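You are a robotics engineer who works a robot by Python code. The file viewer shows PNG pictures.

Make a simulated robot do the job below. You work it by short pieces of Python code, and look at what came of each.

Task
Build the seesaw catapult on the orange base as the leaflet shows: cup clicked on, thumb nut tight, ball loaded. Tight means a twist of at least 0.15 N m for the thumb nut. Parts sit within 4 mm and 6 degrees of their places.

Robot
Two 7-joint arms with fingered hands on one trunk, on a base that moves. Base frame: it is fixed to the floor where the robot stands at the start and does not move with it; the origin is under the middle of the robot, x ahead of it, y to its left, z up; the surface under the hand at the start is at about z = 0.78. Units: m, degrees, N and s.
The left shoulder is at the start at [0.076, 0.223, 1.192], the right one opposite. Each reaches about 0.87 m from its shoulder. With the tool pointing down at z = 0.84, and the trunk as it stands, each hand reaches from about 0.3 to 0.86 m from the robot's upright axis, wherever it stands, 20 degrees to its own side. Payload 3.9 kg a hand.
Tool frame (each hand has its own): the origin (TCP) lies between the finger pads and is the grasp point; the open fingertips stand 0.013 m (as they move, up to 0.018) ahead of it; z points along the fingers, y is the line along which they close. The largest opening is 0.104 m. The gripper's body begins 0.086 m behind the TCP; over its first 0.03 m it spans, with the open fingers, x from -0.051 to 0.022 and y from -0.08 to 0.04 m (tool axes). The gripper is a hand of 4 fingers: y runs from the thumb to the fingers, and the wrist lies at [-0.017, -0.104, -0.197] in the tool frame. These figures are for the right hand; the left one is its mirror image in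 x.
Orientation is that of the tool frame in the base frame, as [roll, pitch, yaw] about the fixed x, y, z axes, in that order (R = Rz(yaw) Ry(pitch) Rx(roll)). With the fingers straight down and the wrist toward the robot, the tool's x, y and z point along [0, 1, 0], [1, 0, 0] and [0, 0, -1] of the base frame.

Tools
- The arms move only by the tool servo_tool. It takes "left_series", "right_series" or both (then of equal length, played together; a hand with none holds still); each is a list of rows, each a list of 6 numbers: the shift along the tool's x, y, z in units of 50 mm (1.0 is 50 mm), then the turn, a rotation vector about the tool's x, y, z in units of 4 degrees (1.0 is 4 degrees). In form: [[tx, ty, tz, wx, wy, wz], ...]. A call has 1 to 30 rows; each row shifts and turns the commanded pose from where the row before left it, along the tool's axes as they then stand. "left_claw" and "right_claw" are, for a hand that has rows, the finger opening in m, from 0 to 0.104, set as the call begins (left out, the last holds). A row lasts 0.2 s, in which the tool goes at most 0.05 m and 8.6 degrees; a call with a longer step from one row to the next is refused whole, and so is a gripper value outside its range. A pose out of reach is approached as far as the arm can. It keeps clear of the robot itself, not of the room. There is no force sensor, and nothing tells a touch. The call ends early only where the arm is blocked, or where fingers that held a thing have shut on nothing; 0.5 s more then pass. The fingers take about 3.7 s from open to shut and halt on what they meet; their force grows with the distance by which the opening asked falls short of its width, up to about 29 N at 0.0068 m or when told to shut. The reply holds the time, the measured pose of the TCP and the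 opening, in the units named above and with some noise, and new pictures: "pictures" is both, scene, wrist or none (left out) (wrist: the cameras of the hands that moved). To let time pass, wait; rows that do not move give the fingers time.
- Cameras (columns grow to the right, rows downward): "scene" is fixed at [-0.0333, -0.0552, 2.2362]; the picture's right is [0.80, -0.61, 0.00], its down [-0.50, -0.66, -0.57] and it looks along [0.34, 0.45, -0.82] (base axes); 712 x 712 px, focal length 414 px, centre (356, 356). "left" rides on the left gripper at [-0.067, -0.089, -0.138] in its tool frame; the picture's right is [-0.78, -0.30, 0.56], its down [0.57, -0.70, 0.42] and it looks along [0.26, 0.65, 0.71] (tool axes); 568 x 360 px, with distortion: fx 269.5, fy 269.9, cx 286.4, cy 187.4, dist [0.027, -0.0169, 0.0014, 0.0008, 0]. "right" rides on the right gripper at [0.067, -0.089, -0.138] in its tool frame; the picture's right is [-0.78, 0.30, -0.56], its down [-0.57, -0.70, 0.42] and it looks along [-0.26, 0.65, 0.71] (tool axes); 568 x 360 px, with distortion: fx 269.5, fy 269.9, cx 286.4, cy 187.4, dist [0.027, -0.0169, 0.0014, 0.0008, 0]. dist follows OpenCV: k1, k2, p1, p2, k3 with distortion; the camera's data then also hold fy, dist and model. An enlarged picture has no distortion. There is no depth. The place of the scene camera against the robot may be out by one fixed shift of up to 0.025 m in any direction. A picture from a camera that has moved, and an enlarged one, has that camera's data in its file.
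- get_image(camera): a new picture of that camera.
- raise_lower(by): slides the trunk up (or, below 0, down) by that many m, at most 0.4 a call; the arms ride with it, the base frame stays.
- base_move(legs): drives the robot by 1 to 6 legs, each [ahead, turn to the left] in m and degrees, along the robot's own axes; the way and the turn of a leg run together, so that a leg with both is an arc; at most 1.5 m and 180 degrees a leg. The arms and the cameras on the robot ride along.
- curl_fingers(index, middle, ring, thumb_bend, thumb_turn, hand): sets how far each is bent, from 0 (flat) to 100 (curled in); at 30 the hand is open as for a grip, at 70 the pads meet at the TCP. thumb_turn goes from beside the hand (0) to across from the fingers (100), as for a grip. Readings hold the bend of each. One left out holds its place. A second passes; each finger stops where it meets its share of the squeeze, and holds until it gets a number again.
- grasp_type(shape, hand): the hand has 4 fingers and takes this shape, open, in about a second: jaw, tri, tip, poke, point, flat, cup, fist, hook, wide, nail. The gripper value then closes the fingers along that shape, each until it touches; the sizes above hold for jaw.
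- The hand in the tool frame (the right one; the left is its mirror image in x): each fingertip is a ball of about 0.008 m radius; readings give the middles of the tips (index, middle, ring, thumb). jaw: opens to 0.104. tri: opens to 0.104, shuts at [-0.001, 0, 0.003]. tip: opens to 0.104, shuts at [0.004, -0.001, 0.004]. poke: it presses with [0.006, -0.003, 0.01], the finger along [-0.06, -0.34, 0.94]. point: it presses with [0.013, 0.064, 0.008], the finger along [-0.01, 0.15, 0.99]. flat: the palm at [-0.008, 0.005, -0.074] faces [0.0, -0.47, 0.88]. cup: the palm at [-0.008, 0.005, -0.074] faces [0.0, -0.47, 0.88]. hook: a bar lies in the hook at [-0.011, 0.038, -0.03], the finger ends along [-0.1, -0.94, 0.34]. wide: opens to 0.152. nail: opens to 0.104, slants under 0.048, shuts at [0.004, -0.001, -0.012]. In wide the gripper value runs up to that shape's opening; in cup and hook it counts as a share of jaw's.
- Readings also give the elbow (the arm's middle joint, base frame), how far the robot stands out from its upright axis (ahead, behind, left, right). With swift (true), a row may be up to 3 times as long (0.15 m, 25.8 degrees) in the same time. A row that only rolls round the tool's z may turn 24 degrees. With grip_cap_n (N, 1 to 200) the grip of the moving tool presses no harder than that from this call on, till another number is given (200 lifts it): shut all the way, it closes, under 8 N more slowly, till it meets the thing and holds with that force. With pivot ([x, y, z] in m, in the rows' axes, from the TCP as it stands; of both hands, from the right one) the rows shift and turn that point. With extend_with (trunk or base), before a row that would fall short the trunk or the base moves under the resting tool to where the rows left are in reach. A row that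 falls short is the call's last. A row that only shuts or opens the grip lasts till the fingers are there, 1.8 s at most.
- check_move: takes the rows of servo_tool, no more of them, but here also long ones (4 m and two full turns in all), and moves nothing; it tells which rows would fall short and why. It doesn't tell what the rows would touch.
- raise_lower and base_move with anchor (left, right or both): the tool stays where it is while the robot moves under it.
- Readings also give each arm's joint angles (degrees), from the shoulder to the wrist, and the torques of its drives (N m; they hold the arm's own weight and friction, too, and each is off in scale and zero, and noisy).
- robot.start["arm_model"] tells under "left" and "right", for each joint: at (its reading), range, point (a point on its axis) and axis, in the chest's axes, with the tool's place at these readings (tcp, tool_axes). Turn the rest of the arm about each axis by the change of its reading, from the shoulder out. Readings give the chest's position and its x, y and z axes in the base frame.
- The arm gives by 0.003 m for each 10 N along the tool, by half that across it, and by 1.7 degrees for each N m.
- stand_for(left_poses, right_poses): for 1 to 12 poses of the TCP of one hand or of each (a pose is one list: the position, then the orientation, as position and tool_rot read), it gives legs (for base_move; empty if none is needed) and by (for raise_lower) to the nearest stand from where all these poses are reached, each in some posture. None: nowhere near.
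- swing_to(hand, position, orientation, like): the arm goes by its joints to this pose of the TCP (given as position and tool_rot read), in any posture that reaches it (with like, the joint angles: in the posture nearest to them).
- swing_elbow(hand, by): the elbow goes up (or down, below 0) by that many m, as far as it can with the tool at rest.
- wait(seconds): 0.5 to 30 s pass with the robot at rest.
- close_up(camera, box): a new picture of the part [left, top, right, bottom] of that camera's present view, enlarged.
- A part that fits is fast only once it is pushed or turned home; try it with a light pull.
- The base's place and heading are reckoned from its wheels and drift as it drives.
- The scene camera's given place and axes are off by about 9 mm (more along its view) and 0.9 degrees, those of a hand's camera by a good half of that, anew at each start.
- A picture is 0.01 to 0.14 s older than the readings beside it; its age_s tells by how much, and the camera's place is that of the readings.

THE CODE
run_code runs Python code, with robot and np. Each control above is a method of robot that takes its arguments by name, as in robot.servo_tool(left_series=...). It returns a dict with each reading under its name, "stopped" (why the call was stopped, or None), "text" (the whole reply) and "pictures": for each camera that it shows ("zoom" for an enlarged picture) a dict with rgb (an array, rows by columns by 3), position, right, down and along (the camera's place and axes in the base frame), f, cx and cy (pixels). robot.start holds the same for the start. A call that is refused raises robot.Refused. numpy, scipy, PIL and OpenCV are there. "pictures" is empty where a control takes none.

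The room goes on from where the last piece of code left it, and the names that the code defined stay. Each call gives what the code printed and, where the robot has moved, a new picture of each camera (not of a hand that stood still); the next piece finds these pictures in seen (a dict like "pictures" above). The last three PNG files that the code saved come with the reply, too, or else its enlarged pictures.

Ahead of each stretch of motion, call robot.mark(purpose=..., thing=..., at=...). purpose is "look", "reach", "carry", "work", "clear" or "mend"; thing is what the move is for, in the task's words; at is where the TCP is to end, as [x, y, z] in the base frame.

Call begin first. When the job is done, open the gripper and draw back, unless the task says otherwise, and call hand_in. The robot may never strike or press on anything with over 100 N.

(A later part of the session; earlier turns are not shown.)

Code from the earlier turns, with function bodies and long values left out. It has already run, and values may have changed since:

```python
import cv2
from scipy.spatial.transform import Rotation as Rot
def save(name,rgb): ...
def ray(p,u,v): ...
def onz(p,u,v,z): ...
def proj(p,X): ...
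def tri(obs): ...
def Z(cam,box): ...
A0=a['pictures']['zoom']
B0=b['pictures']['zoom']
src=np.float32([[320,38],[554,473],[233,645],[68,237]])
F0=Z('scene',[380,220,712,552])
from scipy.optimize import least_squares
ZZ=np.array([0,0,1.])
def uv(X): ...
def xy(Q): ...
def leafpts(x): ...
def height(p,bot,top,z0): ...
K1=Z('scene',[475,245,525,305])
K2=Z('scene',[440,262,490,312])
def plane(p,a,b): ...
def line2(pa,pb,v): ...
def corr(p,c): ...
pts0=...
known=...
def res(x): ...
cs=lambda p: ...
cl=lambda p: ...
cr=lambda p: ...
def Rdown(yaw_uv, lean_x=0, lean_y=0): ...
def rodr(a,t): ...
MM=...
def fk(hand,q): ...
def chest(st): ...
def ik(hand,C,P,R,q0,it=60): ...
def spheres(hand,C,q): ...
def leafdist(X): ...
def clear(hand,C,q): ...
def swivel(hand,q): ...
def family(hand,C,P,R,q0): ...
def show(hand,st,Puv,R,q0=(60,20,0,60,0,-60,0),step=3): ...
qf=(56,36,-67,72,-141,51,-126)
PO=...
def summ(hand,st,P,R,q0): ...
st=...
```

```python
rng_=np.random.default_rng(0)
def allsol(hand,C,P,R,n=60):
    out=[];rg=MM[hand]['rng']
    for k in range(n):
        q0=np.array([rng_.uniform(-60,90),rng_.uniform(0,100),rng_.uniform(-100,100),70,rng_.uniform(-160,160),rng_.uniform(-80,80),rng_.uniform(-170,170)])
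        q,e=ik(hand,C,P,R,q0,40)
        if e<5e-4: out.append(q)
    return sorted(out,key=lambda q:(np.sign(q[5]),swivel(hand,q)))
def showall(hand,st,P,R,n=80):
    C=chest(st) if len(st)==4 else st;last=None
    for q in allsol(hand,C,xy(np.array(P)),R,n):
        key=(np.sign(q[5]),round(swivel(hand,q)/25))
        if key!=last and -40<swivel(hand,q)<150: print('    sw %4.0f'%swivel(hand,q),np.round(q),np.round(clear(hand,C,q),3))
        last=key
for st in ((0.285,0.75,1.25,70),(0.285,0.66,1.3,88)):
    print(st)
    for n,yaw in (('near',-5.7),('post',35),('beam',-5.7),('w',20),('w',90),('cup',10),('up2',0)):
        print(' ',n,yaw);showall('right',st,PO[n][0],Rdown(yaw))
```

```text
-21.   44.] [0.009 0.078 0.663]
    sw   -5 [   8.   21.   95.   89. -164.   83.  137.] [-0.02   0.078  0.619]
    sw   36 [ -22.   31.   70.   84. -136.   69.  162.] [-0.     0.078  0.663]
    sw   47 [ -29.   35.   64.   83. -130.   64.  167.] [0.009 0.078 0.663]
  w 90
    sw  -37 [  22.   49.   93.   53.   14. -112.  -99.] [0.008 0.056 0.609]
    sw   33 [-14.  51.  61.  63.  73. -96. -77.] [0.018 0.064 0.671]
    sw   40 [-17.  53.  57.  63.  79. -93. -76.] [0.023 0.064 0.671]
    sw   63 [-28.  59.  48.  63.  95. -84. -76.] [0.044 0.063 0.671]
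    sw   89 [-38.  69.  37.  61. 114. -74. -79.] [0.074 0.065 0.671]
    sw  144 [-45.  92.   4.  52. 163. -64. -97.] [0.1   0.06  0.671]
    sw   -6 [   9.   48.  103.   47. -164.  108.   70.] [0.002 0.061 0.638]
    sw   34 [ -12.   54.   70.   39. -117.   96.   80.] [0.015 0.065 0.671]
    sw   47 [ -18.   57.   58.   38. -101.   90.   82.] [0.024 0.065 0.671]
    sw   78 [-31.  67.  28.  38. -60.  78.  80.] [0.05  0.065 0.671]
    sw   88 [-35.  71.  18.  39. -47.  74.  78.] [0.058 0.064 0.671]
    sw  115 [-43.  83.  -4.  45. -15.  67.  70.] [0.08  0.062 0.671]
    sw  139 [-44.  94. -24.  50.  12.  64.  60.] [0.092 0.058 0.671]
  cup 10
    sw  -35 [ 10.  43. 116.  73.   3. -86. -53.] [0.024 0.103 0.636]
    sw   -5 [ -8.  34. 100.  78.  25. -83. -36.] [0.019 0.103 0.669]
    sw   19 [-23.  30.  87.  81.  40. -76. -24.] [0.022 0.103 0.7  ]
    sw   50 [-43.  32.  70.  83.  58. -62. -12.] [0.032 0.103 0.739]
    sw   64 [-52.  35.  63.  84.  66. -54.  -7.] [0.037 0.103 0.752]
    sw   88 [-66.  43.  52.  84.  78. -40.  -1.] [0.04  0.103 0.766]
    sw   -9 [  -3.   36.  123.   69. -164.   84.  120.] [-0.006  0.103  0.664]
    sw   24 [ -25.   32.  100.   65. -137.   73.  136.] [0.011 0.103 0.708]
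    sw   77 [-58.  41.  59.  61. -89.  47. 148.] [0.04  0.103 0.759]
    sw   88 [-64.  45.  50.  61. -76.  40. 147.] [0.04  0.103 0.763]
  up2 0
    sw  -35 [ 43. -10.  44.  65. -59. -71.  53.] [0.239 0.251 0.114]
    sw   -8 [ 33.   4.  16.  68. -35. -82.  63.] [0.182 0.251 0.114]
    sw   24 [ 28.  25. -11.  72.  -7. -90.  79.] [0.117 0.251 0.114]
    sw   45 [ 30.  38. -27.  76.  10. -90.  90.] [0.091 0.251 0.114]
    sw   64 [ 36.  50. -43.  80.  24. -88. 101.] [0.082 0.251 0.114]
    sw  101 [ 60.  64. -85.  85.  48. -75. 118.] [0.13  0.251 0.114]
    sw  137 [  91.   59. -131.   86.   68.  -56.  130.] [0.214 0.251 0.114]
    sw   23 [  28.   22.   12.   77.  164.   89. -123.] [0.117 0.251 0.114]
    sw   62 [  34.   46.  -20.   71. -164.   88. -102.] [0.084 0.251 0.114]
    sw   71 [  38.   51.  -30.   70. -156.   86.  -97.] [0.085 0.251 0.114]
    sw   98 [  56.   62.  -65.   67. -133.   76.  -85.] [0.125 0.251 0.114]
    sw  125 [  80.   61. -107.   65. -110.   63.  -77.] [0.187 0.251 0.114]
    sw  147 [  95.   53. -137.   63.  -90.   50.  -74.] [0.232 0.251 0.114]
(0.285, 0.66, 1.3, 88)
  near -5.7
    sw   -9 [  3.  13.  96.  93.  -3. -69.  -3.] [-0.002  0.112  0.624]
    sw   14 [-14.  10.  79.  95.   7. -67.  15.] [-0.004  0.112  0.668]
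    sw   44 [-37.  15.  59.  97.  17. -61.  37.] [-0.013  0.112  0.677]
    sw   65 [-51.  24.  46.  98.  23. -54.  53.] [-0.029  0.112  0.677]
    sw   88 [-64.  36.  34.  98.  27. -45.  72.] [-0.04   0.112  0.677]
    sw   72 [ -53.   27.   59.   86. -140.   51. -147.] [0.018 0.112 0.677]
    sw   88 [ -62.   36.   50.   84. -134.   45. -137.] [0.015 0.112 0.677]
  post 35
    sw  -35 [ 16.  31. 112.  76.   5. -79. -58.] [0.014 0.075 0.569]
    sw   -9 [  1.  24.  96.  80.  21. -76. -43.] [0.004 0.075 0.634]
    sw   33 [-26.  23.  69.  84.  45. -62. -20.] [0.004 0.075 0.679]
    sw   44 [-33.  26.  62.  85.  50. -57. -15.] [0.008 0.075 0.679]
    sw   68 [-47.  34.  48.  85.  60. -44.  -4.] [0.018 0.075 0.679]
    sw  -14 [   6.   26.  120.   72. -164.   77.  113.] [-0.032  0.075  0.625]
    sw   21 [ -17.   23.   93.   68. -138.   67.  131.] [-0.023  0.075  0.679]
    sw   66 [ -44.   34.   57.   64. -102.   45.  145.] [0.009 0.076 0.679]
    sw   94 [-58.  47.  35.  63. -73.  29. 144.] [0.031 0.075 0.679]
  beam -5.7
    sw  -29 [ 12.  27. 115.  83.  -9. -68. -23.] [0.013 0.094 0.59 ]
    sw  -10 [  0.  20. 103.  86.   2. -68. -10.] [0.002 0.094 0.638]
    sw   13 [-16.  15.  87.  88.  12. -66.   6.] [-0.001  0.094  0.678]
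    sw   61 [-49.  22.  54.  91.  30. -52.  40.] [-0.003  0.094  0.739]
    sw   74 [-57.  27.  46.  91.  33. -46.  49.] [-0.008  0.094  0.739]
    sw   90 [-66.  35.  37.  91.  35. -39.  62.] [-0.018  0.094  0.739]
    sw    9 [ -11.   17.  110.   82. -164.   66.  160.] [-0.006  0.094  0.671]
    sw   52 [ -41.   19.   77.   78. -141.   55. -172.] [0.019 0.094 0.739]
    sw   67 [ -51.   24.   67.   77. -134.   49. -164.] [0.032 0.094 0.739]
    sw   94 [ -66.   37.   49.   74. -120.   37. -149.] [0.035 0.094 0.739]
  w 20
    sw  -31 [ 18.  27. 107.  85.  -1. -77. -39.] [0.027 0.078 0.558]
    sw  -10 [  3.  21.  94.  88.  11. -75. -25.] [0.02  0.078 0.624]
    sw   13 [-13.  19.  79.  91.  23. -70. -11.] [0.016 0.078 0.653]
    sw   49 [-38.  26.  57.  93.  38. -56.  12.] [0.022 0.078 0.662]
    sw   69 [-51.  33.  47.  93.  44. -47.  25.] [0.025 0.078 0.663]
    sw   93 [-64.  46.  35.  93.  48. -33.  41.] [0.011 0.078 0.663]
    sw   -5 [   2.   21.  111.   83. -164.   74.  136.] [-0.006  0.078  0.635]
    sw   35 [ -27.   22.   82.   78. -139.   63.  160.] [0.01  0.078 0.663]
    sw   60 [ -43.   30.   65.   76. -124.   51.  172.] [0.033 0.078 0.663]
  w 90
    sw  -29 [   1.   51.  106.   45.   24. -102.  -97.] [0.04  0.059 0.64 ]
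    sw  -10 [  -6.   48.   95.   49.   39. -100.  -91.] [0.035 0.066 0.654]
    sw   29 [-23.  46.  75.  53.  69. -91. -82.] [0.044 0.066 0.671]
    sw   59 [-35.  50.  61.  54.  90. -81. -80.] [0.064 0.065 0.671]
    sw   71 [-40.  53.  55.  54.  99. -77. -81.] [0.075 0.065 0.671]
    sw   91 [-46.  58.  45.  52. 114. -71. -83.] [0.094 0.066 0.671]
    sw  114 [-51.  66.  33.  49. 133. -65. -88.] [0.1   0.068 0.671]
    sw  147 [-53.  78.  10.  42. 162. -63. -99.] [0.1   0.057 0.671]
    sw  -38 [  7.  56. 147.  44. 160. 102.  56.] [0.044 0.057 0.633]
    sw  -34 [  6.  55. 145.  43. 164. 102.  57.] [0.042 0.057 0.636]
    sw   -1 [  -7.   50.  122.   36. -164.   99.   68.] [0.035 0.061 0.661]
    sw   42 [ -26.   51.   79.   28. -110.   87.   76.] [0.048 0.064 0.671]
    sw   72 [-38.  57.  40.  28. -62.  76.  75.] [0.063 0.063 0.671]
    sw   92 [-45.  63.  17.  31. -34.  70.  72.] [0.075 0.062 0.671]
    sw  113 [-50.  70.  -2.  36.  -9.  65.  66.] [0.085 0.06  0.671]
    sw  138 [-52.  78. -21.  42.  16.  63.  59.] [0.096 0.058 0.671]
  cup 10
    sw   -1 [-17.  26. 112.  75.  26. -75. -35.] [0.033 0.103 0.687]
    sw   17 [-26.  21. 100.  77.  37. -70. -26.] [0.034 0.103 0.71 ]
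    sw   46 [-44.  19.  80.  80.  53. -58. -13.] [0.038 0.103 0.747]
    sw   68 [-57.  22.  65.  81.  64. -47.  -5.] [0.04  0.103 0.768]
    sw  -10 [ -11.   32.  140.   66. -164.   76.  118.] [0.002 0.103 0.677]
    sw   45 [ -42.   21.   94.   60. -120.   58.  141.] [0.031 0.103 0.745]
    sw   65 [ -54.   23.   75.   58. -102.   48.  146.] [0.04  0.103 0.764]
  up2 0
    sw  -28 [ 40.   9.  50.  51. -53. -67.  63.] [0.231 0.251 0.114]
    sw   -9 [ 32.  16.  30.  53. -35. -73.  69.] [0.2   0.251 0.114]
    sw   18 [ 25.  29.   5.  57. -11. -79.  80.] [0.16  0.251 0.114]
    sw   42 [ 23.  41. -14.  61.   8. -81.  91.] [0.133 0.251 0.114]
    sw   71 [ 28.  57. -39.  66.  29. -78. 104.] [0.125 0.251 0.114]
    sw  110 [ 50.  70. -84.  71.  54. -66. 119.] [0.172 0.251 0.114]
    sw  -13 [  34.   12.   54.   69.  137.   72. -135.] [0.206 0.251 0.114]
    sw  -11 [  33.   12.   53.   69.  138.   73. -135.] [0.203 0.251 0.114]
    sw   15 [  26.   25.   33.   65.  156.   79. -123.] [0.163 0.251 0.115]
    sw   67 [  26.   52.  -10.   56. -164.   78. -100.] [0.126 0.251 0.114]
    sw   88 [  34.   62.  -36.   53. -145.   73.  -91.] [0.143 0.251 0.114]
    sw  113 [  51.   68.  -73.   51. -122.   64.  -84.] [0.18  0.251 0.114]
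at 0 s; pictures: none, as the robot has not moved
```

```python
PR=dict(up1=((0.889,1.298,0.89),0),up2=((0.894,1.206,0.89),0),mid=((0.98,0.95,1.0),0),near=((1.034,0.634,0.895),-5.7),far=((1.082,0.63,0.895),-5.7),farhi=((1.082,0.63,0.98),-5.7),
 postp=((0.895,1.116,0.872),20),post=((1.064,0.694,0.878),-25),beamp=((0.805,1.16,0.808),3),beam=((1.052,0.585,0.893),-5.7),
 w1=((0.725,1.115,0.791),35),w2=((0.70,1.04,0.791),35),w3=((0.92,1.01,0.791),0),w=((1.064,0.694,0.91),-25),nutp=((0.71,1.31,0.791),55),n1=((1.064,0.694,0.935),5),n2=((1.064,0.694,0.935),-90),cupp=((0.695,1.21,0.797),55),cup=((1.04,0.455,0.912),-30),ball=((0.712,0.95,0.793),20))
def summ2(hand,st,P,R,seeds):
    C=chest(st) if len(st)==4 else st;F=[]
    for q0 in seeds:
        F=[q for q in family(hand,C,xy(np.array(P)),R,q0) if q[5]>10 and q[6]<0]
        if F and 20<swivel(hand,F[0])<120: break
    if not F: return 'none'
    sw=np.array([swivel(hand,q) for q in F]);q=F[np.argmin(abs(sw-95))];cl_=np.array([clear(hand,C,q) for q in F])
    return 'sw %d..%d'%(sw.min(),sw.max())+' '+str(np.round(q))+' '+str(np.round(clear(hand,C,q),3))+' %.3f..%.3f'%(cl_[:,0].min(),cl_[:,0].max())
SE=[(-40,50,35,75,-125,46,-150),(30,60,-35,70,-145,75,-95)]
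for st in ((0.285,0.76,1.24,68),(0.285,0.72,1.24,78),(0.26,0.69,1.26,68)):
    print(st,uv(chest(st)[0]+chest(st)[1]@np.array([0.076,-0.223,0])))
    for n,(P,yaw) in PR.items(): print('  ',n,summ2('right',st,P,Rdown(yaw),SE))
```

```text
(0.285, 0.76, 1.24, 68) [0.5202 0.7469 1.24  ]
   up1 sw 68..149 [  67.   41.  -65.   37. -135.   73.  -95.] [0.18  0.256 0.022] 0.155..0.259
   up2 sw 61..154 [  56.   61.  -61.   69. -135.   79.  -86.] [0.115 0.251 0.114] 0.079..0.248
   mid sw 45..113 [ -30.   89.   26.  101. -125.   76. -105.] [0.085 0.165 0.37 ] 0.066..0.085
   near sw 42..97 [ -66.   57.   46.   89. -122.   44. -137.] [0.018 0.112 0.677] 0.007..0.022
   far sw 47..103 [ -57.   61.   43.   77. -118.   44. -146.] [0.061 0.064 0.681] 0.007..0.061
   farhi sw 40..93 [ -66.   62.   56.   81. -112.   52. -147.] [0.116 0.064 0.681] 0.058..0.117
   postp sw 53..146 [  30.   77.  -44.   92. -137.   65. -100.] [0.079 0.247 0.241] 0.053..0.172
   post sw 53..117 [ -51.   70.   34.   84. -133.   60. -105.] [0.037 0.085 0.593] 0.009..0.039
   beamp sw 65..156 [  45.   59.  -62.   85. -144.   81.  -73.] [0.084 0.339 0.166] 0.069..0.240
   beam sw 50..96 [ -65.   55.   46.   80. -114.   40. -150.] [0.035 0.094 0.726] 0.009..0.036
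   w1 sw 68..162 [  35.   68.  -62.  108. -154.   68.  -85.] [0.08  0.341 0.258] 0.064..0.192
   w2 sw 80..158 [  27.   76.  -62.  122. -160.   71.  -77.] [0.089 0.336 0.333] 0.072..0.135
   w3 sw 65..157 [   9.   74.  -31.   92. -147.   69.  -84.] [0.021 0.225 0.31 ] 0.016..0.086
   w sw 45..107 [ -56.   71.   40.   86. -130.   62. -106.] [0.05  0.085 0.593] 0.023..0.053
   nutp sw 49..158 [  58.   44.  -75.   65. -137.   47. -114.] [0.132 0.397 0.061] 0.102..0.283
   n1 sw 47..93 [ -60.   63.   48.   85. -114.   47. -150.] [0.071 0.08  0.635] 0.034..0.072
   n2 sw 67..140 [ -24.   83.   17.   63. -123.  101.  -60.] [0.095 0.036 0.557] 0.042..0.132
   cupp sw 50..163 [  47.   59.  -68.   94. -147.   55. -104.] [0.09  0.354 0.161] 0.068..0.250
   cup sw 34..89 [ -64.   47.   57.   75. -124.   51. -139.] [0.045 0.11  0.762] 0.024..0.048
   ball sw 94..154 [   0.   80.  -42.  131. -164.   78.  -68.] [0.046 0.35  0.407] 0.046..0.046
(0.285, 0.72, 1.24, 78) [0.5189 0.748  1.24  ]
   up1 sw 69..152 [  62.   49.  -59.   37. -136.   73.  -96.] [0.181 0.256 0.022] 0.158..0.264
   up2 sw 61..148 [  46.   68.  -52.   69. -135.   79.  -87.] [0.114 0.251 0.114] 0.081..0.237
   mid sw 46..106 [ -48.   82.   43.  100. -126.   76. -105.] [0.085 0.165 0.37 ] 0.066..0.085
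   near sw 44..89 [ -66.   43.   53.   90. -126.   49. -141.] [0.019 0.112 0.677] 0.008..0.024
   far sw 42..97 [ -66.   54.   48.   77. -116.   42. -143.] [0.061 0.064 0.681] 0.002..0.061
   farhi sw 40..85 [ -66.   50.   63.   83. -117.   56. -149.] [0.117 0.064 0.681] 0.058..0.117
   postp sw 58..144 [  12.   81.  -26.   91. -137.   65. -100.] [0.08  0.247 0.241] 0.053..0.172
   post sw 47..102 [ -57.   58.   44.   85. -137.   63. -108.] [0.037 0.085 0.593] 0.003..0.038
   beamp sw 65..155 [  35.   66.  -51.   85. -144.   81.  -73.] [0.084 0.339 0.166] 0.071..0.239
   beam sw 53..89 [ -66.   42.   54.   81. -119.   44. -152.] [0.036 0.094 0.726] 0.012..0.037
   w1 sw 68..159 [  22.   73.  -49.  107. -153.   68.  -85.] [0.082 0.343 0.258] 0.065..0.193
   w2 sw 79..152 [  10.   79.  -45.  121. -159.   70.  -77.] [0.091 0.337 0.333] 0.073..0.135
   w3 sw 65..154 [  -5.   76.  -18.   91. -146.   68.  -82.] [0.023 0.225 0.31 ] 0.016..0.087
   w sw 48..93 [ -60.   59.   48.   87. -134.   65. -109.] [0.051 0.085 0.593] 0.026..0.053
   nutp sw 52..155 [  48.   51.  -61.   66. -140.   49. -117.] [0.123 0.4   0.061] 0.104..0.279
   n1 sw 50..87 [ -63.   51.   55.   86. -118.   50. -152.] [0.071 0.08  0.635] 0.037..0.072
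   n2 sw 69..131 [ -39.   75.   35.   63. -128.  103.  -61.] [0.086 0.036 0.557] 0.046..0.132
   cupp sw 53..158 [  39.   67.  -61.   93. -146.   54. -103.] [0.095 0.356 0.161] 0.070..0.249
   cup sw 30..84 [ -66.   36.   64.   76. -127.   54. -141.] [0.045 0.11  0.762] 0.021..0.047
   ball sw 92..152 [ -20.   77.  -21.  129. -164.   78.  -70.] [0.046 0.354 0.407] 0.046..0.046
(0.26, 0.69, 1.26, 68) [0.4952 0.6769 1.26  ]
   up1 none
   up2 sw 69..149 [  64.   43.  -64.   36. -135.   70.  -97.] [0.165 0.251 0.114] 0.146..0.220
   mid sw 48..130 [  10.   89.  -13.   89. -127.   75. -104.] [0.085 0.165 0.37 ] 0.078..0.085
   near sw 28..111 [ -52.   63.   38.   85. -129.   49. -130.] [0.016 0.112 0.677] 0.005..0.022
   far sw 34..135 [ -47.   71.   30.   71. -120.   43. -135.] [0.058 0.064 0.681] 0.004..0.059
   farhi sw 28..99 [ -53.   69.   47.   77. -119.   55. -140.] [0.114 0.064 0.681] 0.055..0.115
   postp sw 57..152 [  43.   65.  -52.   72. -137.   62. -106.] [0.093 0.247 0.241] 0.073..0.175
   post sw 57..151 [ -31.   72.   20.   76. -137.   64. -103.] [0.036 0.085 0.593] 0.019..0.038
   beamp sw 68..157 [  55.   47.  -69.   60. -140.   72.  -79.] [0.132 0.339 0.166] 0.117..0.230
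   beam sw 37..112 [ -53.   61.   40.   78. -123.   45. -140.] [0.032 0.094 0.726] 0.007..0.035
   w1 sw 66..164 [  43.   59.  -66.   89. -150.   62.  -90.] [0.11  0.382 0.258] 0.099..0.194
   w2 sw 73..162 [  32.   66.  -61.  106. -157.   67.  -85.] [0.106 0.371 0.333] 0.095..0.135
   w3 sw 67..161 [  29.   66.  -47.   74. -145.   65.  -86.] [0.03  0.225 0.31 ] 0.022..0.089
   w sw 139..145 [  93.  111. -142.   77. -106.   40.  -88.] [0.047 0.085 0.592] 0.047..0.047
   nutp sw 57..141 [  61.   24.  -67.   26. -128.   36. -139.] [0.21  0.416 0.061] 0.196..0.248
   n1 sw 43..116 [ -50.   75.   34.   79. -116.   45. -140.] [0.068 0.08  0.635] 0.037..0.070
   n2 sw 63..150 [   7.   82.  -12.   49. -124.  100.  -60.] [0.098 0.036 0.557] 0.052..0.132
   cupp sw 49..158 [  54.   48.  -73.   71. -140.   47. -112.] [0.133 0.408 0.161] 0.119..0.252
   cup sw 40..96 [ -62.   57.   47.   75. -126.   51. -125.] [0.04  0.11  0.823] 0.033..0.047
   ball sw 82..160 [  18.   74.  -53.  117. -160.   76.  -71.] [0.046 0.369 0.407] 0.046..0.046
at 0 s; pictures: none, as the robot has not moved
```

```python
BH0=Z('scene',[562,346,622,406]);BR0=Z('scene',[575,390,635,450])
robot.mark(purpose='reach',thing='first blue upright',at=[1.15,0.70,1.11])
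r=robot.raise_lower(by=0.06)
r=robot.base_move(legs=[[0.0,41.0],[0.805,0.0]])
print(r['text'])
```

```text
time: 7.7
left_position: [0.7998, 1.0031, 1.1023]
left_tool_rot: [-179.9, 0.0, 131.7]
left_opening: 0.1037
left_shape: jaw
left_bend: [30.0, 30.0, 30.0, 30.0, 98.0]
left_fingertips: [[-0.0116, 0.0589, 0.0031], [0.0106, 0.0601, 0.0036], [0.0354, 0.0595, 0.0], [0.0001, -0.0602, 0.0003]]
left_joint angles: [17.7, 30.5, -10.6, 143.8, 24.1, -115.2, 37.0]
left_joint torques: [10.37, 4.12, 5.11, 3.83, -1.22, 0.76, 0.05]
left_elbow: [0.4986, 0.9402, 1.0242]
right_position: [1.13, 0.7148, 1.1123]
right_tool_rot: [180.0, 0.0, 131.8]
right_opening: 0.1037
right_shape: jaw
right_bend: [30.0, 30.0, 30.0, 30.0, 98.0]
right_fingertips: [[0.012, 0.059, 0.0026], [-0.012, 0.0597, 0.0036], [-0.035, 0.0596, -0.0006], [0.0004, -0.0599, 0.0012]]
right_joint angles: [25.5, 62.5, -15.5, 135.8, 48.9, -93.3, 52.9]
right_joint torques: [11.33, 6.95, 7.13, 2.49, -1.3, 0.58, 0.21]
right_elbow: [1.049, 0.3214, 1.1446]
trunk travel left (down, up): [-0.704, 0.236]
robot x, y, heading: [0.5932, 0.5415, 41.6]
stands out: [0.594, 0.241, 0.43, 0.543]
chest position: [0.5952, 0.5417, 1.2509]
chest axes: [[0.7463, 0.6656, 0.0006], [-0.6656, 0.7463, 0.0], [-0.0004, -0.0004, 1.0]]
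at 8 s; pictures: scene, right, left, 027_zoom.png, 028_zoom.png
```

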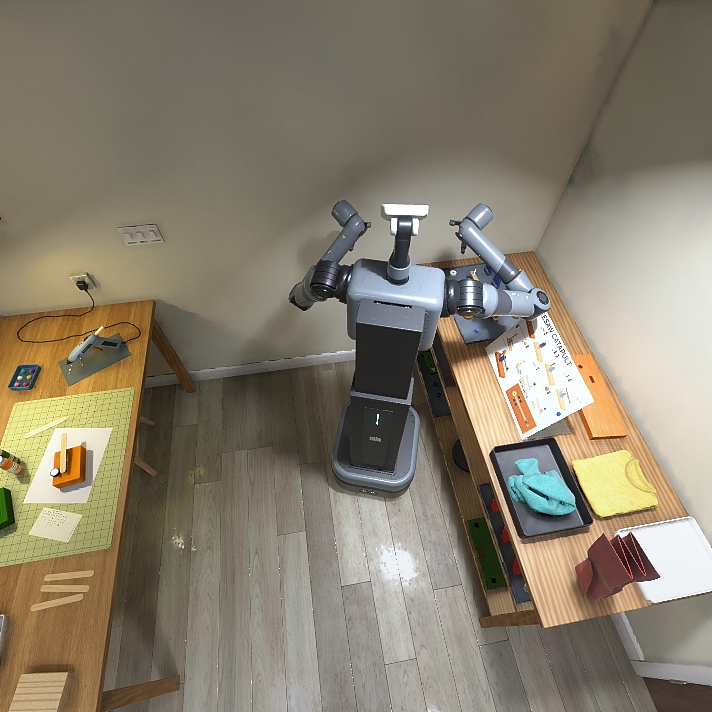

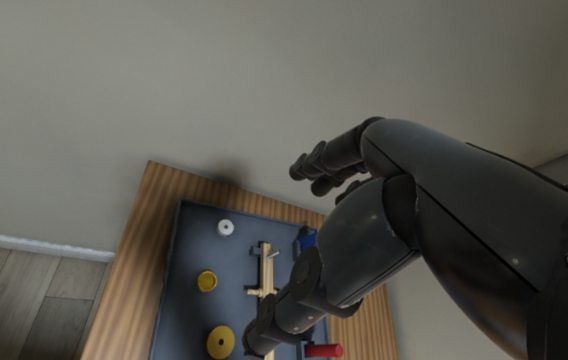

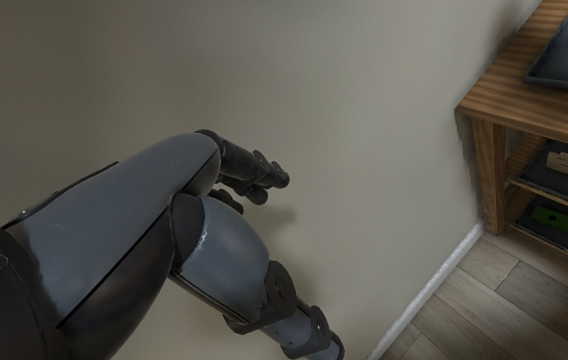

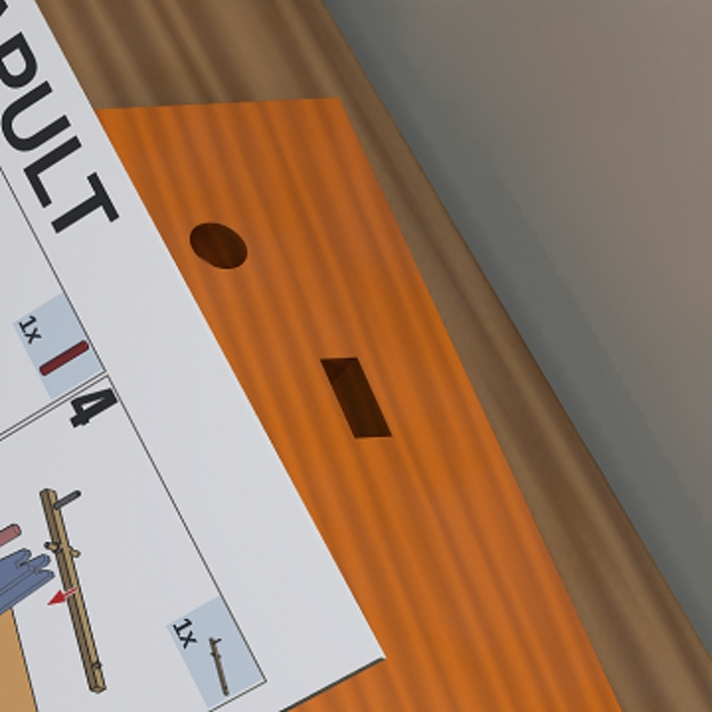

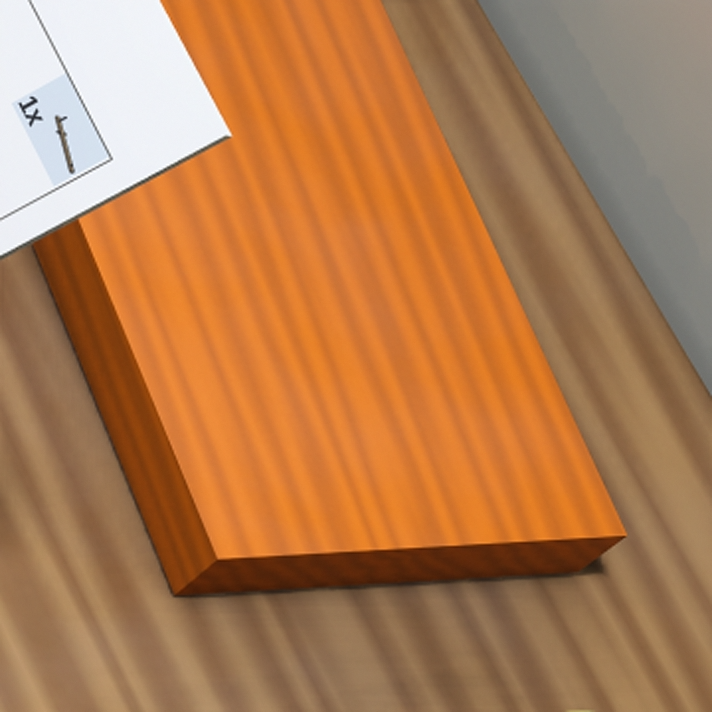

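```python
last=r
M1=Z('right',[140,150,340,277]);M2=Z('right',[160,233,360,360]);M3=Z('left',[398,20,568,128])
g=robot.get_image(camera='right');print(g.keys())
print(M1['position'],M2['position'],M1['along'],M2['along'],g['pictures']['right']['position'])
save('a.png',np.vstack([np.hstack([M1['rgb'][:356],M2['rgb'][:356]]),np.hstack([M3['rgb'][:356],M3['rgb'][:356]*0])]) if M1['rgb'].shape[1]==M3['rgb'].shape[1] else M1['rgb'])
print(M1['rgb'].shape,M2['rgb'].shape,M3['rgb'].shape)
M4=Z('scene',[320,150,500,330]);save('b.png',M4['rgb'])
```

```text
dict_keys(['stopped', 'text', 'taken', 'pictures'])
[1.0188 0.7057 1.2487] [1.0188 0.7057 1.2487] [ 0.6612  0.2354 -0.7123] [ 0.6612  0.2354 -0.7123] [1.0188 0.7057 1.2487]
(357, 568, 3) (357, 568, 3) (357, 568, 3)
at 8 s; pictures: a.png, b.png
```

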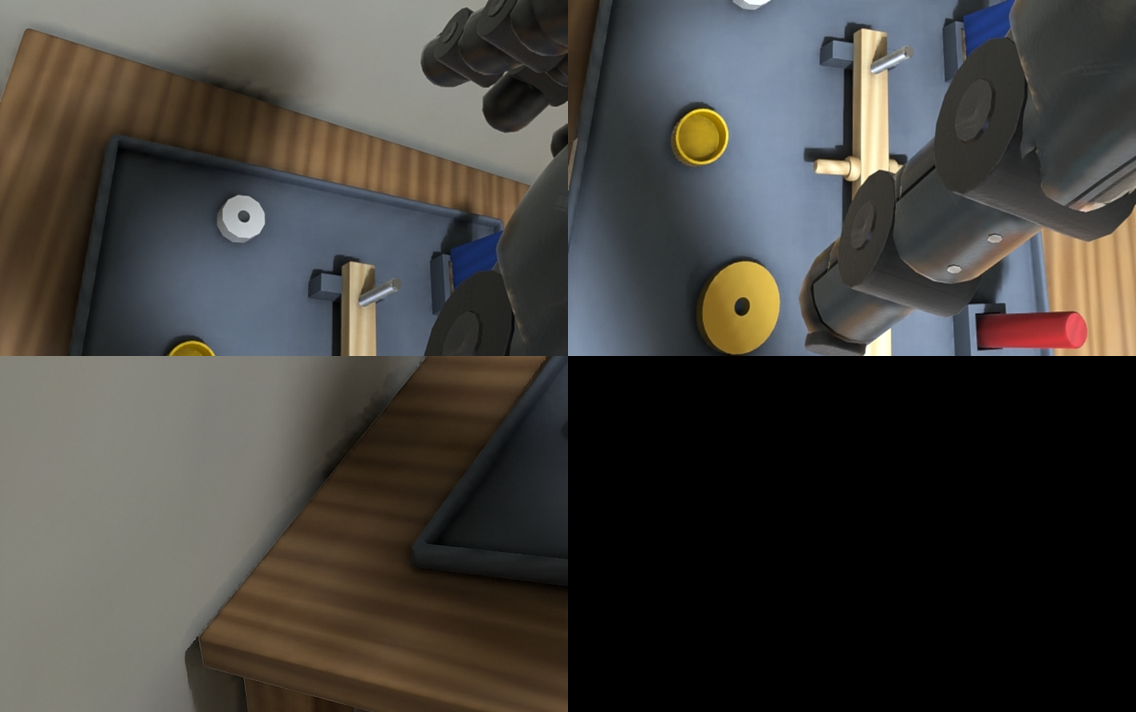

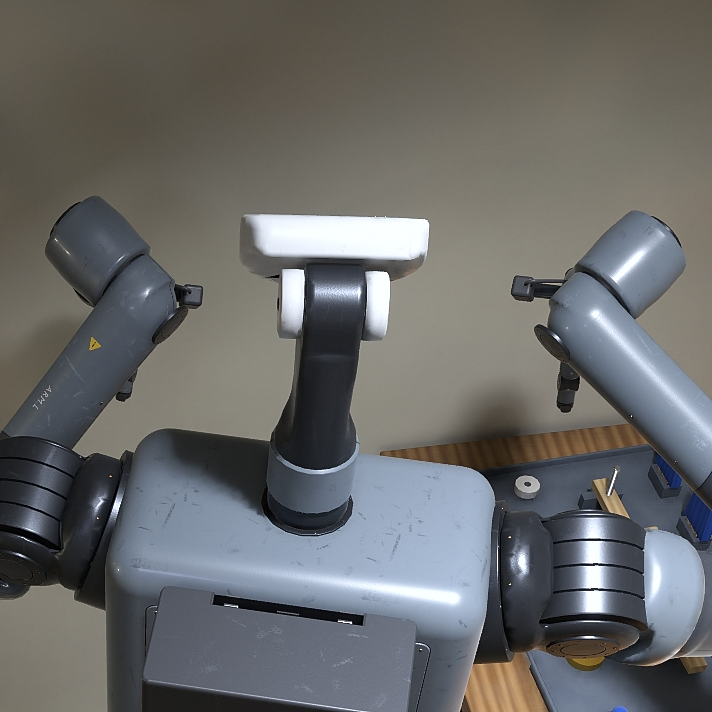

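```python
def odo(p,o):
    q=dict(p);R=rodr(ZZ,o[2]);c0=np.array([0.59,0.54,0])
    q['position']=R@(np.array(p['position'])-c0)+c0+np.array([o[0],o[1],0])
    for k in ('right','down','along'): q[k]=R@p[k]
    return q
pts1=[[(c+'0' if c!='s' else c,p,a_,b_) for c,p,a_,b_ in P] for P in pts0]
pts1[10].append(('r',M2,1076-568,330));pts1[11]+= [('r',M1,396,285),('r',M2,909-568,51)]
pts1+=[[('s',K2,190,148),('r',M1,243.5,216)],[('s',K2,223,362),('r',M2,702-568,137)],[('s',K2,410,556),('r',M2,742-568,306)],[('s',F0,78,95),('r',M1,27,28),('l',M3,199,636-356)],[('s',B0,52,188),('r',M1,115,138),('l',M3,417,546-356)]]
def toolR(r,h='right'): return Rot.from_euler('xyz',r[h+'_tool_rot'],degrees=True).as_matrix()
def tips(r,h='right'): return np.array(r[h+'_fingertips'])@toolR(r,h).T+r[h+'_position']
known1=[(M4,523,288,M1['position']-0.008*M1['along']),(M4,193,296,M3['position']-0.008*M3['along']),(M4,565,405,tips(last)[3]),(M4,123,393,tips(last,'left')[3])]
X0=np.array([tri([o[1:] for o in P])[0] for P in pts1])
def camfix(c,p,x):
    q=corr(p,dict(s=x[:6],l=x[6:12],r=x[12:18])[c[0]])
    return odo(q,x[18:21]) if c in('s','l0','r0') else q
def res(x):
    X=x[21:].reshape(-1,3);r=[]
    for P,Xi in zip(pts1,X):
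        for c,p,u_,v_ in P: r+=list((proj(camfix(c,p,x),Xi)[0]-(u_,v_))/1.5)
    for p,u_,v_,Xi in known: r+=list((proj(corr(p,x[:6]),Xi)[0]-(u_,v_))/8)
    for p,u_,v_,Xi in known1: r+=list((proj(camfix('s',p,x),Xi)[0]-(u_,v_))/3)
    r+=list(x[:3]/0.016)+list(x[3:6]/0.01)+list(x[6:9]/0.003)+list(x[9:12]/0.005)+list(x[12:15]/0.003)+list(x[15:18]/0.005)+list(x[18:21]/[0.02,0.02,0.02])
    r+=[(X[7,2]-0.78)/0.005,(X[17,2]-X[7,2])/0.002]
    return np.array(r)
r=least_squares(res,np.r_[np.zeros(21),X0.ravel()]);XB=r.x.copy()
print(r.x[:18].reshape(3,6),r.x[18:21],np.abs(r.fun).max());print(uv(r.x[21:].reshape(-1,3)))
CAL=dict(scene=XB[:6],left=XB[6:12],right=XB[12:18])
cs=lambda p:camfix('s',p,XB)
r=least_squares(lambda x:(proj(cs(A0),leafpts(x))-src).ravel(),[0.94,0.25,-0.5,0.5,0.42,0.3]);LEAF=leafpts(r.x);print(uv(LEAF))
print('up1',height(cs(K1),(222,296),(290,107),0.803),'up2',height(cs(K1),(311,455),(386,267),0.803))
print('slot',[uv(onz(cs(BH0),*q,0.806)) for q in [(320,359),(357,358),(392,436),(356,438),(218,245)]])
print('table',[uv(onz(cs(F0),*q,0.778)) for q in [(78,95),(332,67),(215,490),(660,625)]])
```

```text
[[ 0.0139  0.008   0.0152 -0.004   0.005  -0.0077]
 [-0.0009 -0.0025 -0.0014  0.0041 -0.0027  0.0001]
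 [-0.0031 -0.0017 -0.0006  0.0042 -0.0023  0.0087]] [ 0.006  -0.0005 -0.0073] 2.290339062585076
[[0.8822 0.858  1.0425]
 [0.7309 0.4404 0.776 ]
 [0.7304 0.8575 0.7841]
 [0.7513 0.4885 0.8186]
 [0.7511 0.6112 0.82  ]
 [1.107  0.387  0.8046]
 [0.9819 0.4026 0.8006]
 [0.9815 0.401  0.7751]
 [0.9206 0.4383 0.7766]
 [0.6774 0.2911 0.1051]
 [0.9058 1.1128 0.8759]
 [0.8064 1.2606 0.8525]
 [0.8204 1.0214 0.814 ]
 [0.6368 0.3932 0.4281]
 [0.7227 1.307  0.7944]
 [0.7023 1.2053 0.799 ]
 [0.7421 1.1226 0.7885]
 [0.566  1.4086 0.7746]
 [0.6333 1.341  0.788 ]]
[[0.8815 0.8571 1.0435]
 [0.878  0.4368 1.0435]
 [0.7274 0.438  0.783 ]
 [0.7309 0.8584 0.783 ]]
up1 (array([0.8928, 1.2886, 0.803 ]), array([0.1001]), array([1.9392, 0.7203])) up2 (array([0.8976, 1.1977, 0.803 ]), array([0.1007]), array([1.2324, 0.5011]))
slot [array([1.0858, 0.6467, 0.806 ]), array([1.0985, 0.6451, 0.806 ]), array([1.0954, 0.6146, 0.806 ]), array([1.0831, 0.6157, 0.806 ]), array([1.0728, 0.6952, 0.806 ])]
table [array([0.5655, 1.4053, 0.778 ]), array([1.1882, 1.4059, 0.778 ]), array([0.5643, 0.4326, 0.778 ]), array([1.1843, 0.1078, 0.778 ])]
at 8 s; pictures: none, as the robot has not moved
```

```python
def CH(r): return np.array(r['chest position']),np.array(r['chest axes']).T
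WALLV=1.405
def simswing(hand,r,q1,n=9,extra=None):
    C=CH(r);q0=np.array(r[hand+'_joint angles'])
    for t in np.linspace(0,1,n):
        q=q0+(q1-q0)*t;p,R,_,_=fk(hand,q);P=C[1]@p+C[0];Rw=C[1]@R
        T=uv(np.array([[0,0.07,0],[-0.04,0.07,0],[0,-0.065,0]])@Rw.T+P)
        print('  %.2f'%t,uv(P),'z',np.round(uv(Rw[:,2]),2),'tipsmax',np.round(T.max(0),3),np.round(clear(hand,C,q),3))
C=CH(last)
print(summ2('right',C,(0.893,1.289,0.888),Rdown(2),SE))
for P,yaw in (((0.885,1.24,0.99),2),((0.87,1.15,1.03),10)):
    F=[q for q in family('right',C,xy(np.array(P)),Rdown(yaw),SE[1]) if q[5]>0]
    q1=min(F,key=lambda q:abs(swivel('right',q)-85));print(np.round(q1));simswing('right',last,q1)
```

```text
sw 67..153 [  63.   45.  -62.   39. -136.   70.  -98.] [0.186 0.252 0.035] 0.164..0.273
[  54.   61.  -43.   69. -141.   89.  -99.]
  0.00 [0.6572 1.1674 1.1113] z [ 0. -0. -1.] tipsmax [0.719 1.233 1.111] [0.097 0.367 0.201]
  0.12 [0.7173 1.2556 1.1926] z [ 0.37  0.4  -0.84] tipsmax [0.758 1.318 1.236] [0.1   0.366 0.131]
  0.25 [0.7453 1.3036 1.2917] z [ 0.68  0.64 -0.35] tipsmax [0.773 1.355 1.36 ] [0.104 0.366 0.093]
  0.38 [0.7182 1.3265 1.366 ] z [0.64 0.71 0.28] tipsmax [0.768 1.37  1.414] [0.109 0.366 0.071]
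  0.50 [0.6536 1.3466 1.3707] z [0.19 0.72 0.67] tipsmax [0.697 1.388 1.4  ] [0.115 0.366 0.051]
  0.62 [0.6067 1.3705 1.2889] z [-0.4   0.75  0.52] tipsmax [0.616 1.407 1.344] [0.121 0.367 0.027]
  0.75 [0.6335 1.378  1.1527] z [-0.67  0.74 -0.09] tipsmax [0.668 1.402 1.205] [0.129 0.368 0.019]
  0.88 [0.7438 1.3379 1.0321] z [-0.44  0.51 -0.74] tipsmax [0.806 1.35  1.059] [0.137 0.339 0.057]
  1.00 [0.885 1.24  0.99 ] z [-0.  0. -1.] tipsmax [0.956 1.242 0.99 ] [0.147 0.26  0.084]
[  35.   78.  -27.   95. -133.   90. -102.]
  0.00 [0.6572 1.1674 1.1113] z [ 0. -0. -1.] tipsmax [0.719 1.233 1.111] [0.097 0.367 0.201]
  0.12 [0.7125 1.2416 1.1972] z [ 0.38  0.41 -0.83] tipsmax [0.751 1.304 1.242] [0.101 0.363 0.146]
  0.25 [0.7324 1.2757 1.3024] z [ 0.67  0.67 -0.32] tipsmax [0.763 1.326 1.37 ] [0.105 0.359 0.121]
  0.38 [0.6972 1.2819 1.3812] z [0.59 0.74 0.32] tipsmax [0.749 1.323 1.427] [0.111 0.356 0.116]
  0.50 [0.6277 1.2823 1.3885] z [0.1  0.72 0.69] tipsmax [0.671 1.321 1.42 ] [0.117 0.354 0.115]
  0.62 [0.5801 1.2875 1.3101] z [-0.49  0.7   0.51] tipsmax [0.588 1.324 1.365] [0.124 0.351 0.109]
  0.75 [0.6094 1.2839 1.1807] z [-0.74  0.66 -0.11] tipsmax [0.644 1.314 1.23 ] [0.131 0.349 0.113]
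  0.88 [0.7235 1.2429 1.0682] z [-0.48  0.45 -0.75] tipsmax [0.787 1.263 1.093] [0.139 0.347 0.152]
  1.00 [0.87 1.15 1.03] z [-0. -0. -1.] tipsmax [0.946 1.162 1.03 ] [0.147 0.273 0.188]
at 8 s; pictures: none, as the robot has not moved
```

```python
def cyl(c,a,l0,l1,r,n=24,m=5):
    e=np.cross(a,[0.3,0.5,0.8]);e/=np.linalg.norm(e);f=np.cross(a,e);t=np.linspace(0,2*np.pi,n,endpoint=False)
    return np.vstack([c+a*l+r*(np.outer(np.cos(t),e)+np.outer(np.sin(t),f)) for l in np.linspace(l0,l1,m)])
def armcloud(hand,C,q):
    p,R,pts,axs=fk(hand,q);sg=1 if hand=='left' else -1
    W=pts[5];a6=axs[5]*sg;E=pts[3];f=(W-E)/np.linalg.norm(W-E)
    A=E+f*0.11+a6*0.012;B=W+a6*0.062;L=np.linalg.norm(B-A)
    X=np.vstack([cyl(W,a6,-0.036,0.036,0.036),cyl(W,a6,0.036,0.082,0.034),cyl(W,a6,0.082,0.094,0.023),cyl(A,(B-A)/L,0,L,0.03,m=16),cyl(E,f,-0.03,0.1,0.045),cyl(W,axs[6],0,0.07,0.032)])
    return X@C[1].T+C[0]
im=M4['rgb'].copy()
for h in ('left','right'):
    for q in proj(cs(M4),armcloud(h,C,last[h+'_joint angles'])): cv2.circle(im,tuple(int(x) for x in q),1,(255,0,0),-1)
save('a.png',im)
for cz in (1.25,1.35,1.43):
    Cc=(np.r_[C[0][:2],cz],C[1])
    for n,P,lx in (('near',(1.043,0.636,0.894),0),('near',(1.043,0.636,0.894),6),('far',(1.091,0.631,0.894),0),('beam',(1.063,0.595,0.889),0)):
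        F=[q for q in family('right',Cc,xy(np.array(P)),Rdown(-5.7,lx),(0,20,70,80,10,-60,10)) if q[5]<0 and -25<swivel('right',q)<90]
        print(cz,n,lx,' '.join('%d:%.0f'%(swivel('right',q),1000*leafdist(armcloud('right',Cc,q)).min()) for q in F))
```

```text
1.25 near 0 -18:2 -9:1 0:0 8:4 17:1 26:2 35:1 45:0 54:2 64:0 74:0 83:0
1.25 near 6 -18:2 -9:3 0:3 8:2 17:4 26:2 36:6 45:6 55:9 65:11 75:14 85:11
1.25 far 0 -20:1 -11:0 -2:0 7:2 17:1 26:0 36:0 46:0 56:3 66:5 76:10 87:13
1.25 beam 0 -17:1 -8:0 0:1 10:0 19:1 29:0 38:1 48:1 58:1 68:1 78:0 88:1
1.35 near 0 -19:23 -10:19 -1:15 7:13 16:11 25:7 35:7 44:3 54:2 63:0 73:0 82:0
1.35 near 6 -19:31 -10:27 -1:25 7:22 17:21 26:20 36:20 46:20 55:20 65:19 76:14 86:9
1.35 far 0 -22:30 -13:26 -3:21 6:19 16:17 25:16 35:17 46:17 56:18 66:18 76:19 86:19
1.35 beam 0 -18:24 -9:19 0:17 9:13 19:12 28:10 38:9 48:9 58:6 68:7 77:3 87:2
1.43 near 0 -21:30 -12:32 -3:30 6:25 15:21 24:17 34:12 43:6 52:2 62:0 71:0 80:0 88:0
1.43 near 6 -22:53 -12:48 -3:44 6:40 15:37 25:34 35:31 45:30 55:24 65:19 75:13 85:9
1.43 far 0 -17:54 -7:49 2:45 12:41 22:38 33:35 43:32 53:30 63:29 73:26 83:25
1.43 beam 0 -22:42 -12:42 -2:38 7:33 16:29 26:26 36:22 46:18 56:16 66:11 75:7 84:1
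at 8 s; pictures: a.png
```

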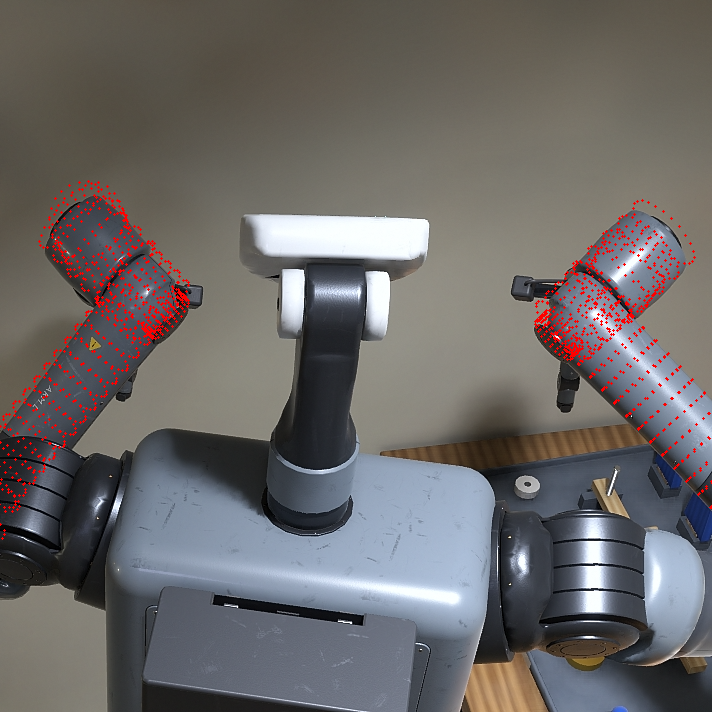

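```python
from scipy.spatial.transform import Slerp
CMD={h:[np.array(last[h+'_position']),toolR(last,h)] for h in ('left','right')}
def mkpath(P0,R0,way,vmax=0.045,wmax=7.5,blend=0.04,endv=0.006):
    Ps=[np.array(P0)]+[np.array(w[0],float) for w in way];Rs=[R0]+[w[1] for w in way]
    L=[max(np.linalg.norm(Ps[i+1]-Ps[i]),np.degrees(Rot.from_matrix(Rs[i].T@Rs[i+1]).magnitude())/wmax*vmax,1e-6) for i in range(len(way))]
    S=np.r_[0,np.cumsum(L)];sl=Slerp(S,Rot.from_matrix(np.array(Rs)));Ps=np.array(Ps)
    def at(s_):
        b=min(blend,s_,S[-1]-s_);ss=np.clip(s_+np.linspace(-b,b,9),0,S[-1])
        return np.array([np.interp(ss,S,Ps[:,k]).mean() for k in range(3)]),sl(ss).mean().as_matrix()
    n=1
    while True:
        st_=np.array([min(vmax,0.018*(i+1),endv+0.014*(n-1-i)) for i in range(n)])
        if st_.sum()>=S[-1]: break
        n+=1
    return [at(min(x,S[-1])) for x in np.cumsum(st_)*S[-1]/st_.sum()]
def rows_of(P0,R0,poses):
    rows=[]
    for P,R in poses:
        rows.append([float(x) for x in np.r_[R0.T@(P-P0)/0.05,np.degrees(Rot.from_matrix(R0.T@R).as_rotvec())/4]]);P0,R0=P,R
    return rows
def simpath(hand,poses,verbose=False):
    C=CH(last);q=np.array(last[hand+'_joint angles']);m=np.ones(4);emax=0
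    for P,R in poses:
        q,e=ik(hand,C,P,R,q);c=np.r_[clear(hand,C,q),leafdist(armcloud(hand,C,q)).min()];m=np.minimum(m,c);emax=max(e,emax)
        if verbose: print(np.round(uv(P),3),np.round(q),round(swivel(hand,q)),np.round(c,3))
    print('sim: n',len(poses),'min clear',np.round(m,3),'err %.4f'%emax,'q',np.round(q),'sw',round(swivel(hand,q)))
def status(hand='right'):
    r=last;P=np.array(r[hand+'_position']);R=toolR(r,hand);q=np.array(r[hand+'_joint angles'])
    print('t',r['time'],'stop',r['stopped'],'uv',uv(P),'dev mm',np.round(1000*uv(P-CMD[hand][0]),1),'deg',np.round(np.degrees(Rot.from_matrix(CMD[hand][1].T@R).as_rotvec()),2),'open',r[hand+'_opening'])
    print('  q',q,'sw %.0f'%swivel(hand,q),'chest z',r['chest position'][2],'clear',np.round(clear(hand,CH(r),q),3),'%.3f'%leafdist(armcloud(hand,CH(r),q)).min(),'tq',r[hand+'_joint torques'])
def play(poses,hand='right',claw=None,hold=0,**kw):
    global last
    rows=rows_of(*CMD[hand],poses)+[[0.]*6]*hold
    for i in range(0,len(rows),30):
        a={hand+'_series':rows[i:i+30]}
        if claw is not None and i==0: a[hand+'_claw']=claw
        last=robot.servo_tool(**a,**kw)
        if last['stopped']:
            print('STOPPED',last['text']);CMD[hand]=[np.array(last[hand+'_position']),toolR(last,hand)];return False
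    if poses: CMD[hand]=[poses[-1][0].copy(),poses[-1][1].copy()]
    return True
def plan(way,hand='right',**kw): return mkpath(*CMD[hand],[(xy(np.array(p,float)),R) for p,R in way],**kw)
pp=plan([((0.885,1.262,0.965),Rdown(2))]);simpath('right',pp)
print(robot.check_move(right_series=rows_of(*CMD['right'],pp))['text'])
robot.mark(purpose='reach',thing='first blue upright',at=list(xy([0.893,1.289,0.888])))
last=robot.grasp_type(shape='tri',hand='right')
play(pp,claw=0.04);status();print(last['right_fingertips'],last['right_bend'])
```

```text
sim: n 12 min clear [0.095 0.26  0.062 0.093] err 0.0002 q [ 44.  44. -36.  72.  22. -93.  89.] sw 54
every row is in reach
right fingertips at the last pose, as now bent (base frame): [[1.437, 0.677, 0.961], [1.427, 0.656, 0.96], [1.417, 0.635, 0.964], [1.325, 0.72, 0.963]]
t 11.5 stop None uv [0.8834 1.2638 0.964 ] dev mm [-1.6  1.8 -1. ] deg [-0.2 -0.1 -0.1] open 0.0402
  q [ 44.6  43.1 -35.6  70.8  20.9 -92.4  88.7] sw 52 chest z 1.2509 clear [0.132 0.259 0.058] 0.137 tq [18.01, 8.48, 6.2, 4.91, -1.45, 0.16, 0.14]
[[0.0086, 0.0277, 0.0047], [-0.0105, 0.0281, 0.0027], [-0.0298, -0.0067, -0.0538], [0.0001, -0.0294, 0.0028]] [54.0, 54.0, 95.0, 55.0, 100.0]
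at 11 s; pictures: scene, right
```

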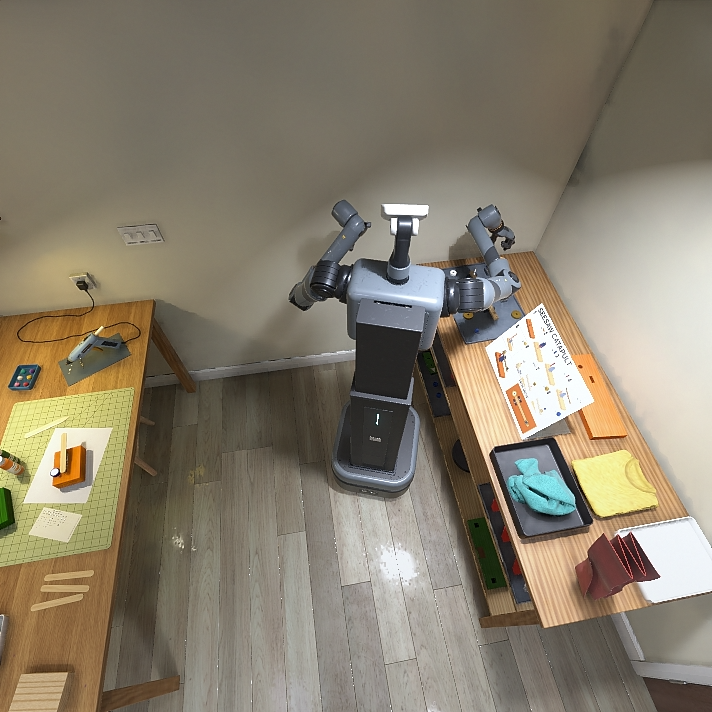

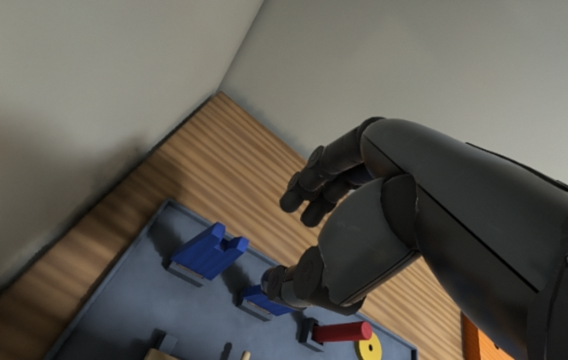

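```python
VIEWS={}
def mosaic(cam,box,z=6):
    # undistorted picture of box, z times enlarged, stitched from close-ups
    W,Hh=(712,712) if cam=='scene' else (568,360)
    w=int(W/z);h=int(Hh/z);l,t,r_,b_=[int(round(x)) for x in box];l=max(l,0);t=max(t,0);r_=min(r_,W);b_=min(b_,Hh)
    if r_-l<w: l=int(np.clip((l+r_-w)//2,0,W-w));r_=l+w
    if b_-t<h: t=int(np.clip((t+b_-h)//2,0,Hh-h));b_=t+h
    xs=np.linspace(l,r_-w,int(np.ceil((r_-l-w)/(w*0.88)))+1).round().astype(int);ys=np.linspace(t,b_-h,int(np.ceil((b_-t-h)/(h*0.85)))+1).round().astype(int)
    T=[Z(cam,[int(x),int(y),int(x+w),int(y+h)]) for y in ys for x in xs]
    f=T[0]['f'];x0=min(-p['cx']/p['f'] for p in T);y0=min(-p['cy']/p['f'] for p in T)
    x1=max((p['rgb'].shape[1]-p['cx'])/p['f'] for p in T);y1=max((p['rgb'].shape[0]-p['cy'])/p['f'] for p in T)
    o={k:T[0][k] for k in ('position','right','down','along')};o.update(f=f,cx=-x0*f,cy=-y0*f,cam=cam);sz=(int((x1-x0)*f),int((y1-y0)*f))
    acc=np.zeros((sz[1],sz[0],3),np.float32);ws=np.zeros((sz[1],sz[0]),np.float32)
    for p in T:
        k=f/p['f'];A=np.float32([[k,0,o['cx']-k*p['cx']],[0,k,o['cy']-k*p['cy']]])
        m=np.zeros(p['rgb'].shape[:2],np.uint8);m[2:-2,2:-2]=1;m=np.minimum(cv2.distanceTransform(m,cv2.DIST_L1,3),40)
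        mw=cv2.warpAffine(m,A,sz);acc+=cv2.warpAffine(p['rgb'].astype(np.float32),A,sz,flags=cv2.INTER_CUBIC,borderMode=cv2.BORDER_REPLICATE)*mw[...,None];ws+=mw
    o['rgb']=np.clip(acc/np.maximum(ws,1e-6)[...,None],0,255).astype(np.uint8);o['read']={k:v for k,v in last.items() if k not in('pictures','text')}
    return o
def gam(im,g=0.6): return (255*(im/255.)**g).astype(np.uint8)
p=VIEWS['a1']=mosaic('right',[155,210,265,295]);save('a.png',gam(p['rgb']))
print({k:v for k,v in p.items() if k not in('rgb','read')},p['rgb'].shape)
Rt=toolR(last);print(Rt.T@(p['position']-last['right_position']),Rt.T@p['right'],Rt.T@p['along'])
p=VIEWS['a2']=mosaic('right',[130,270,400,360],4);save('b.png',gam(p['rgb']))
p=VIEWS['a3']=mosaic('right',[190,70,260,115],4);save('c.png',gam(p['rgb']))
```

```text
{'position': array([1.3277, 0.793 , 1.1032]), 'right': array([-0.0787, -0.8246,  0.5601]), 'down': array([-0.8818, -0.2045, -0.4249]), 'along': array([ 0.4649, -0.5274, -0.7111]), 'f': 1611.1, 'cx': 786.2, 'cy': -134.0, 'cam': 'right'} (504, 662, 3)
[ 0.0669 -0.0875 -0.1396] [-0.7756  0.2954 -0.5577] [-0.2667  0.6475  0.7138]
at 11 s; pictures: a.png, b.png, c.png
```

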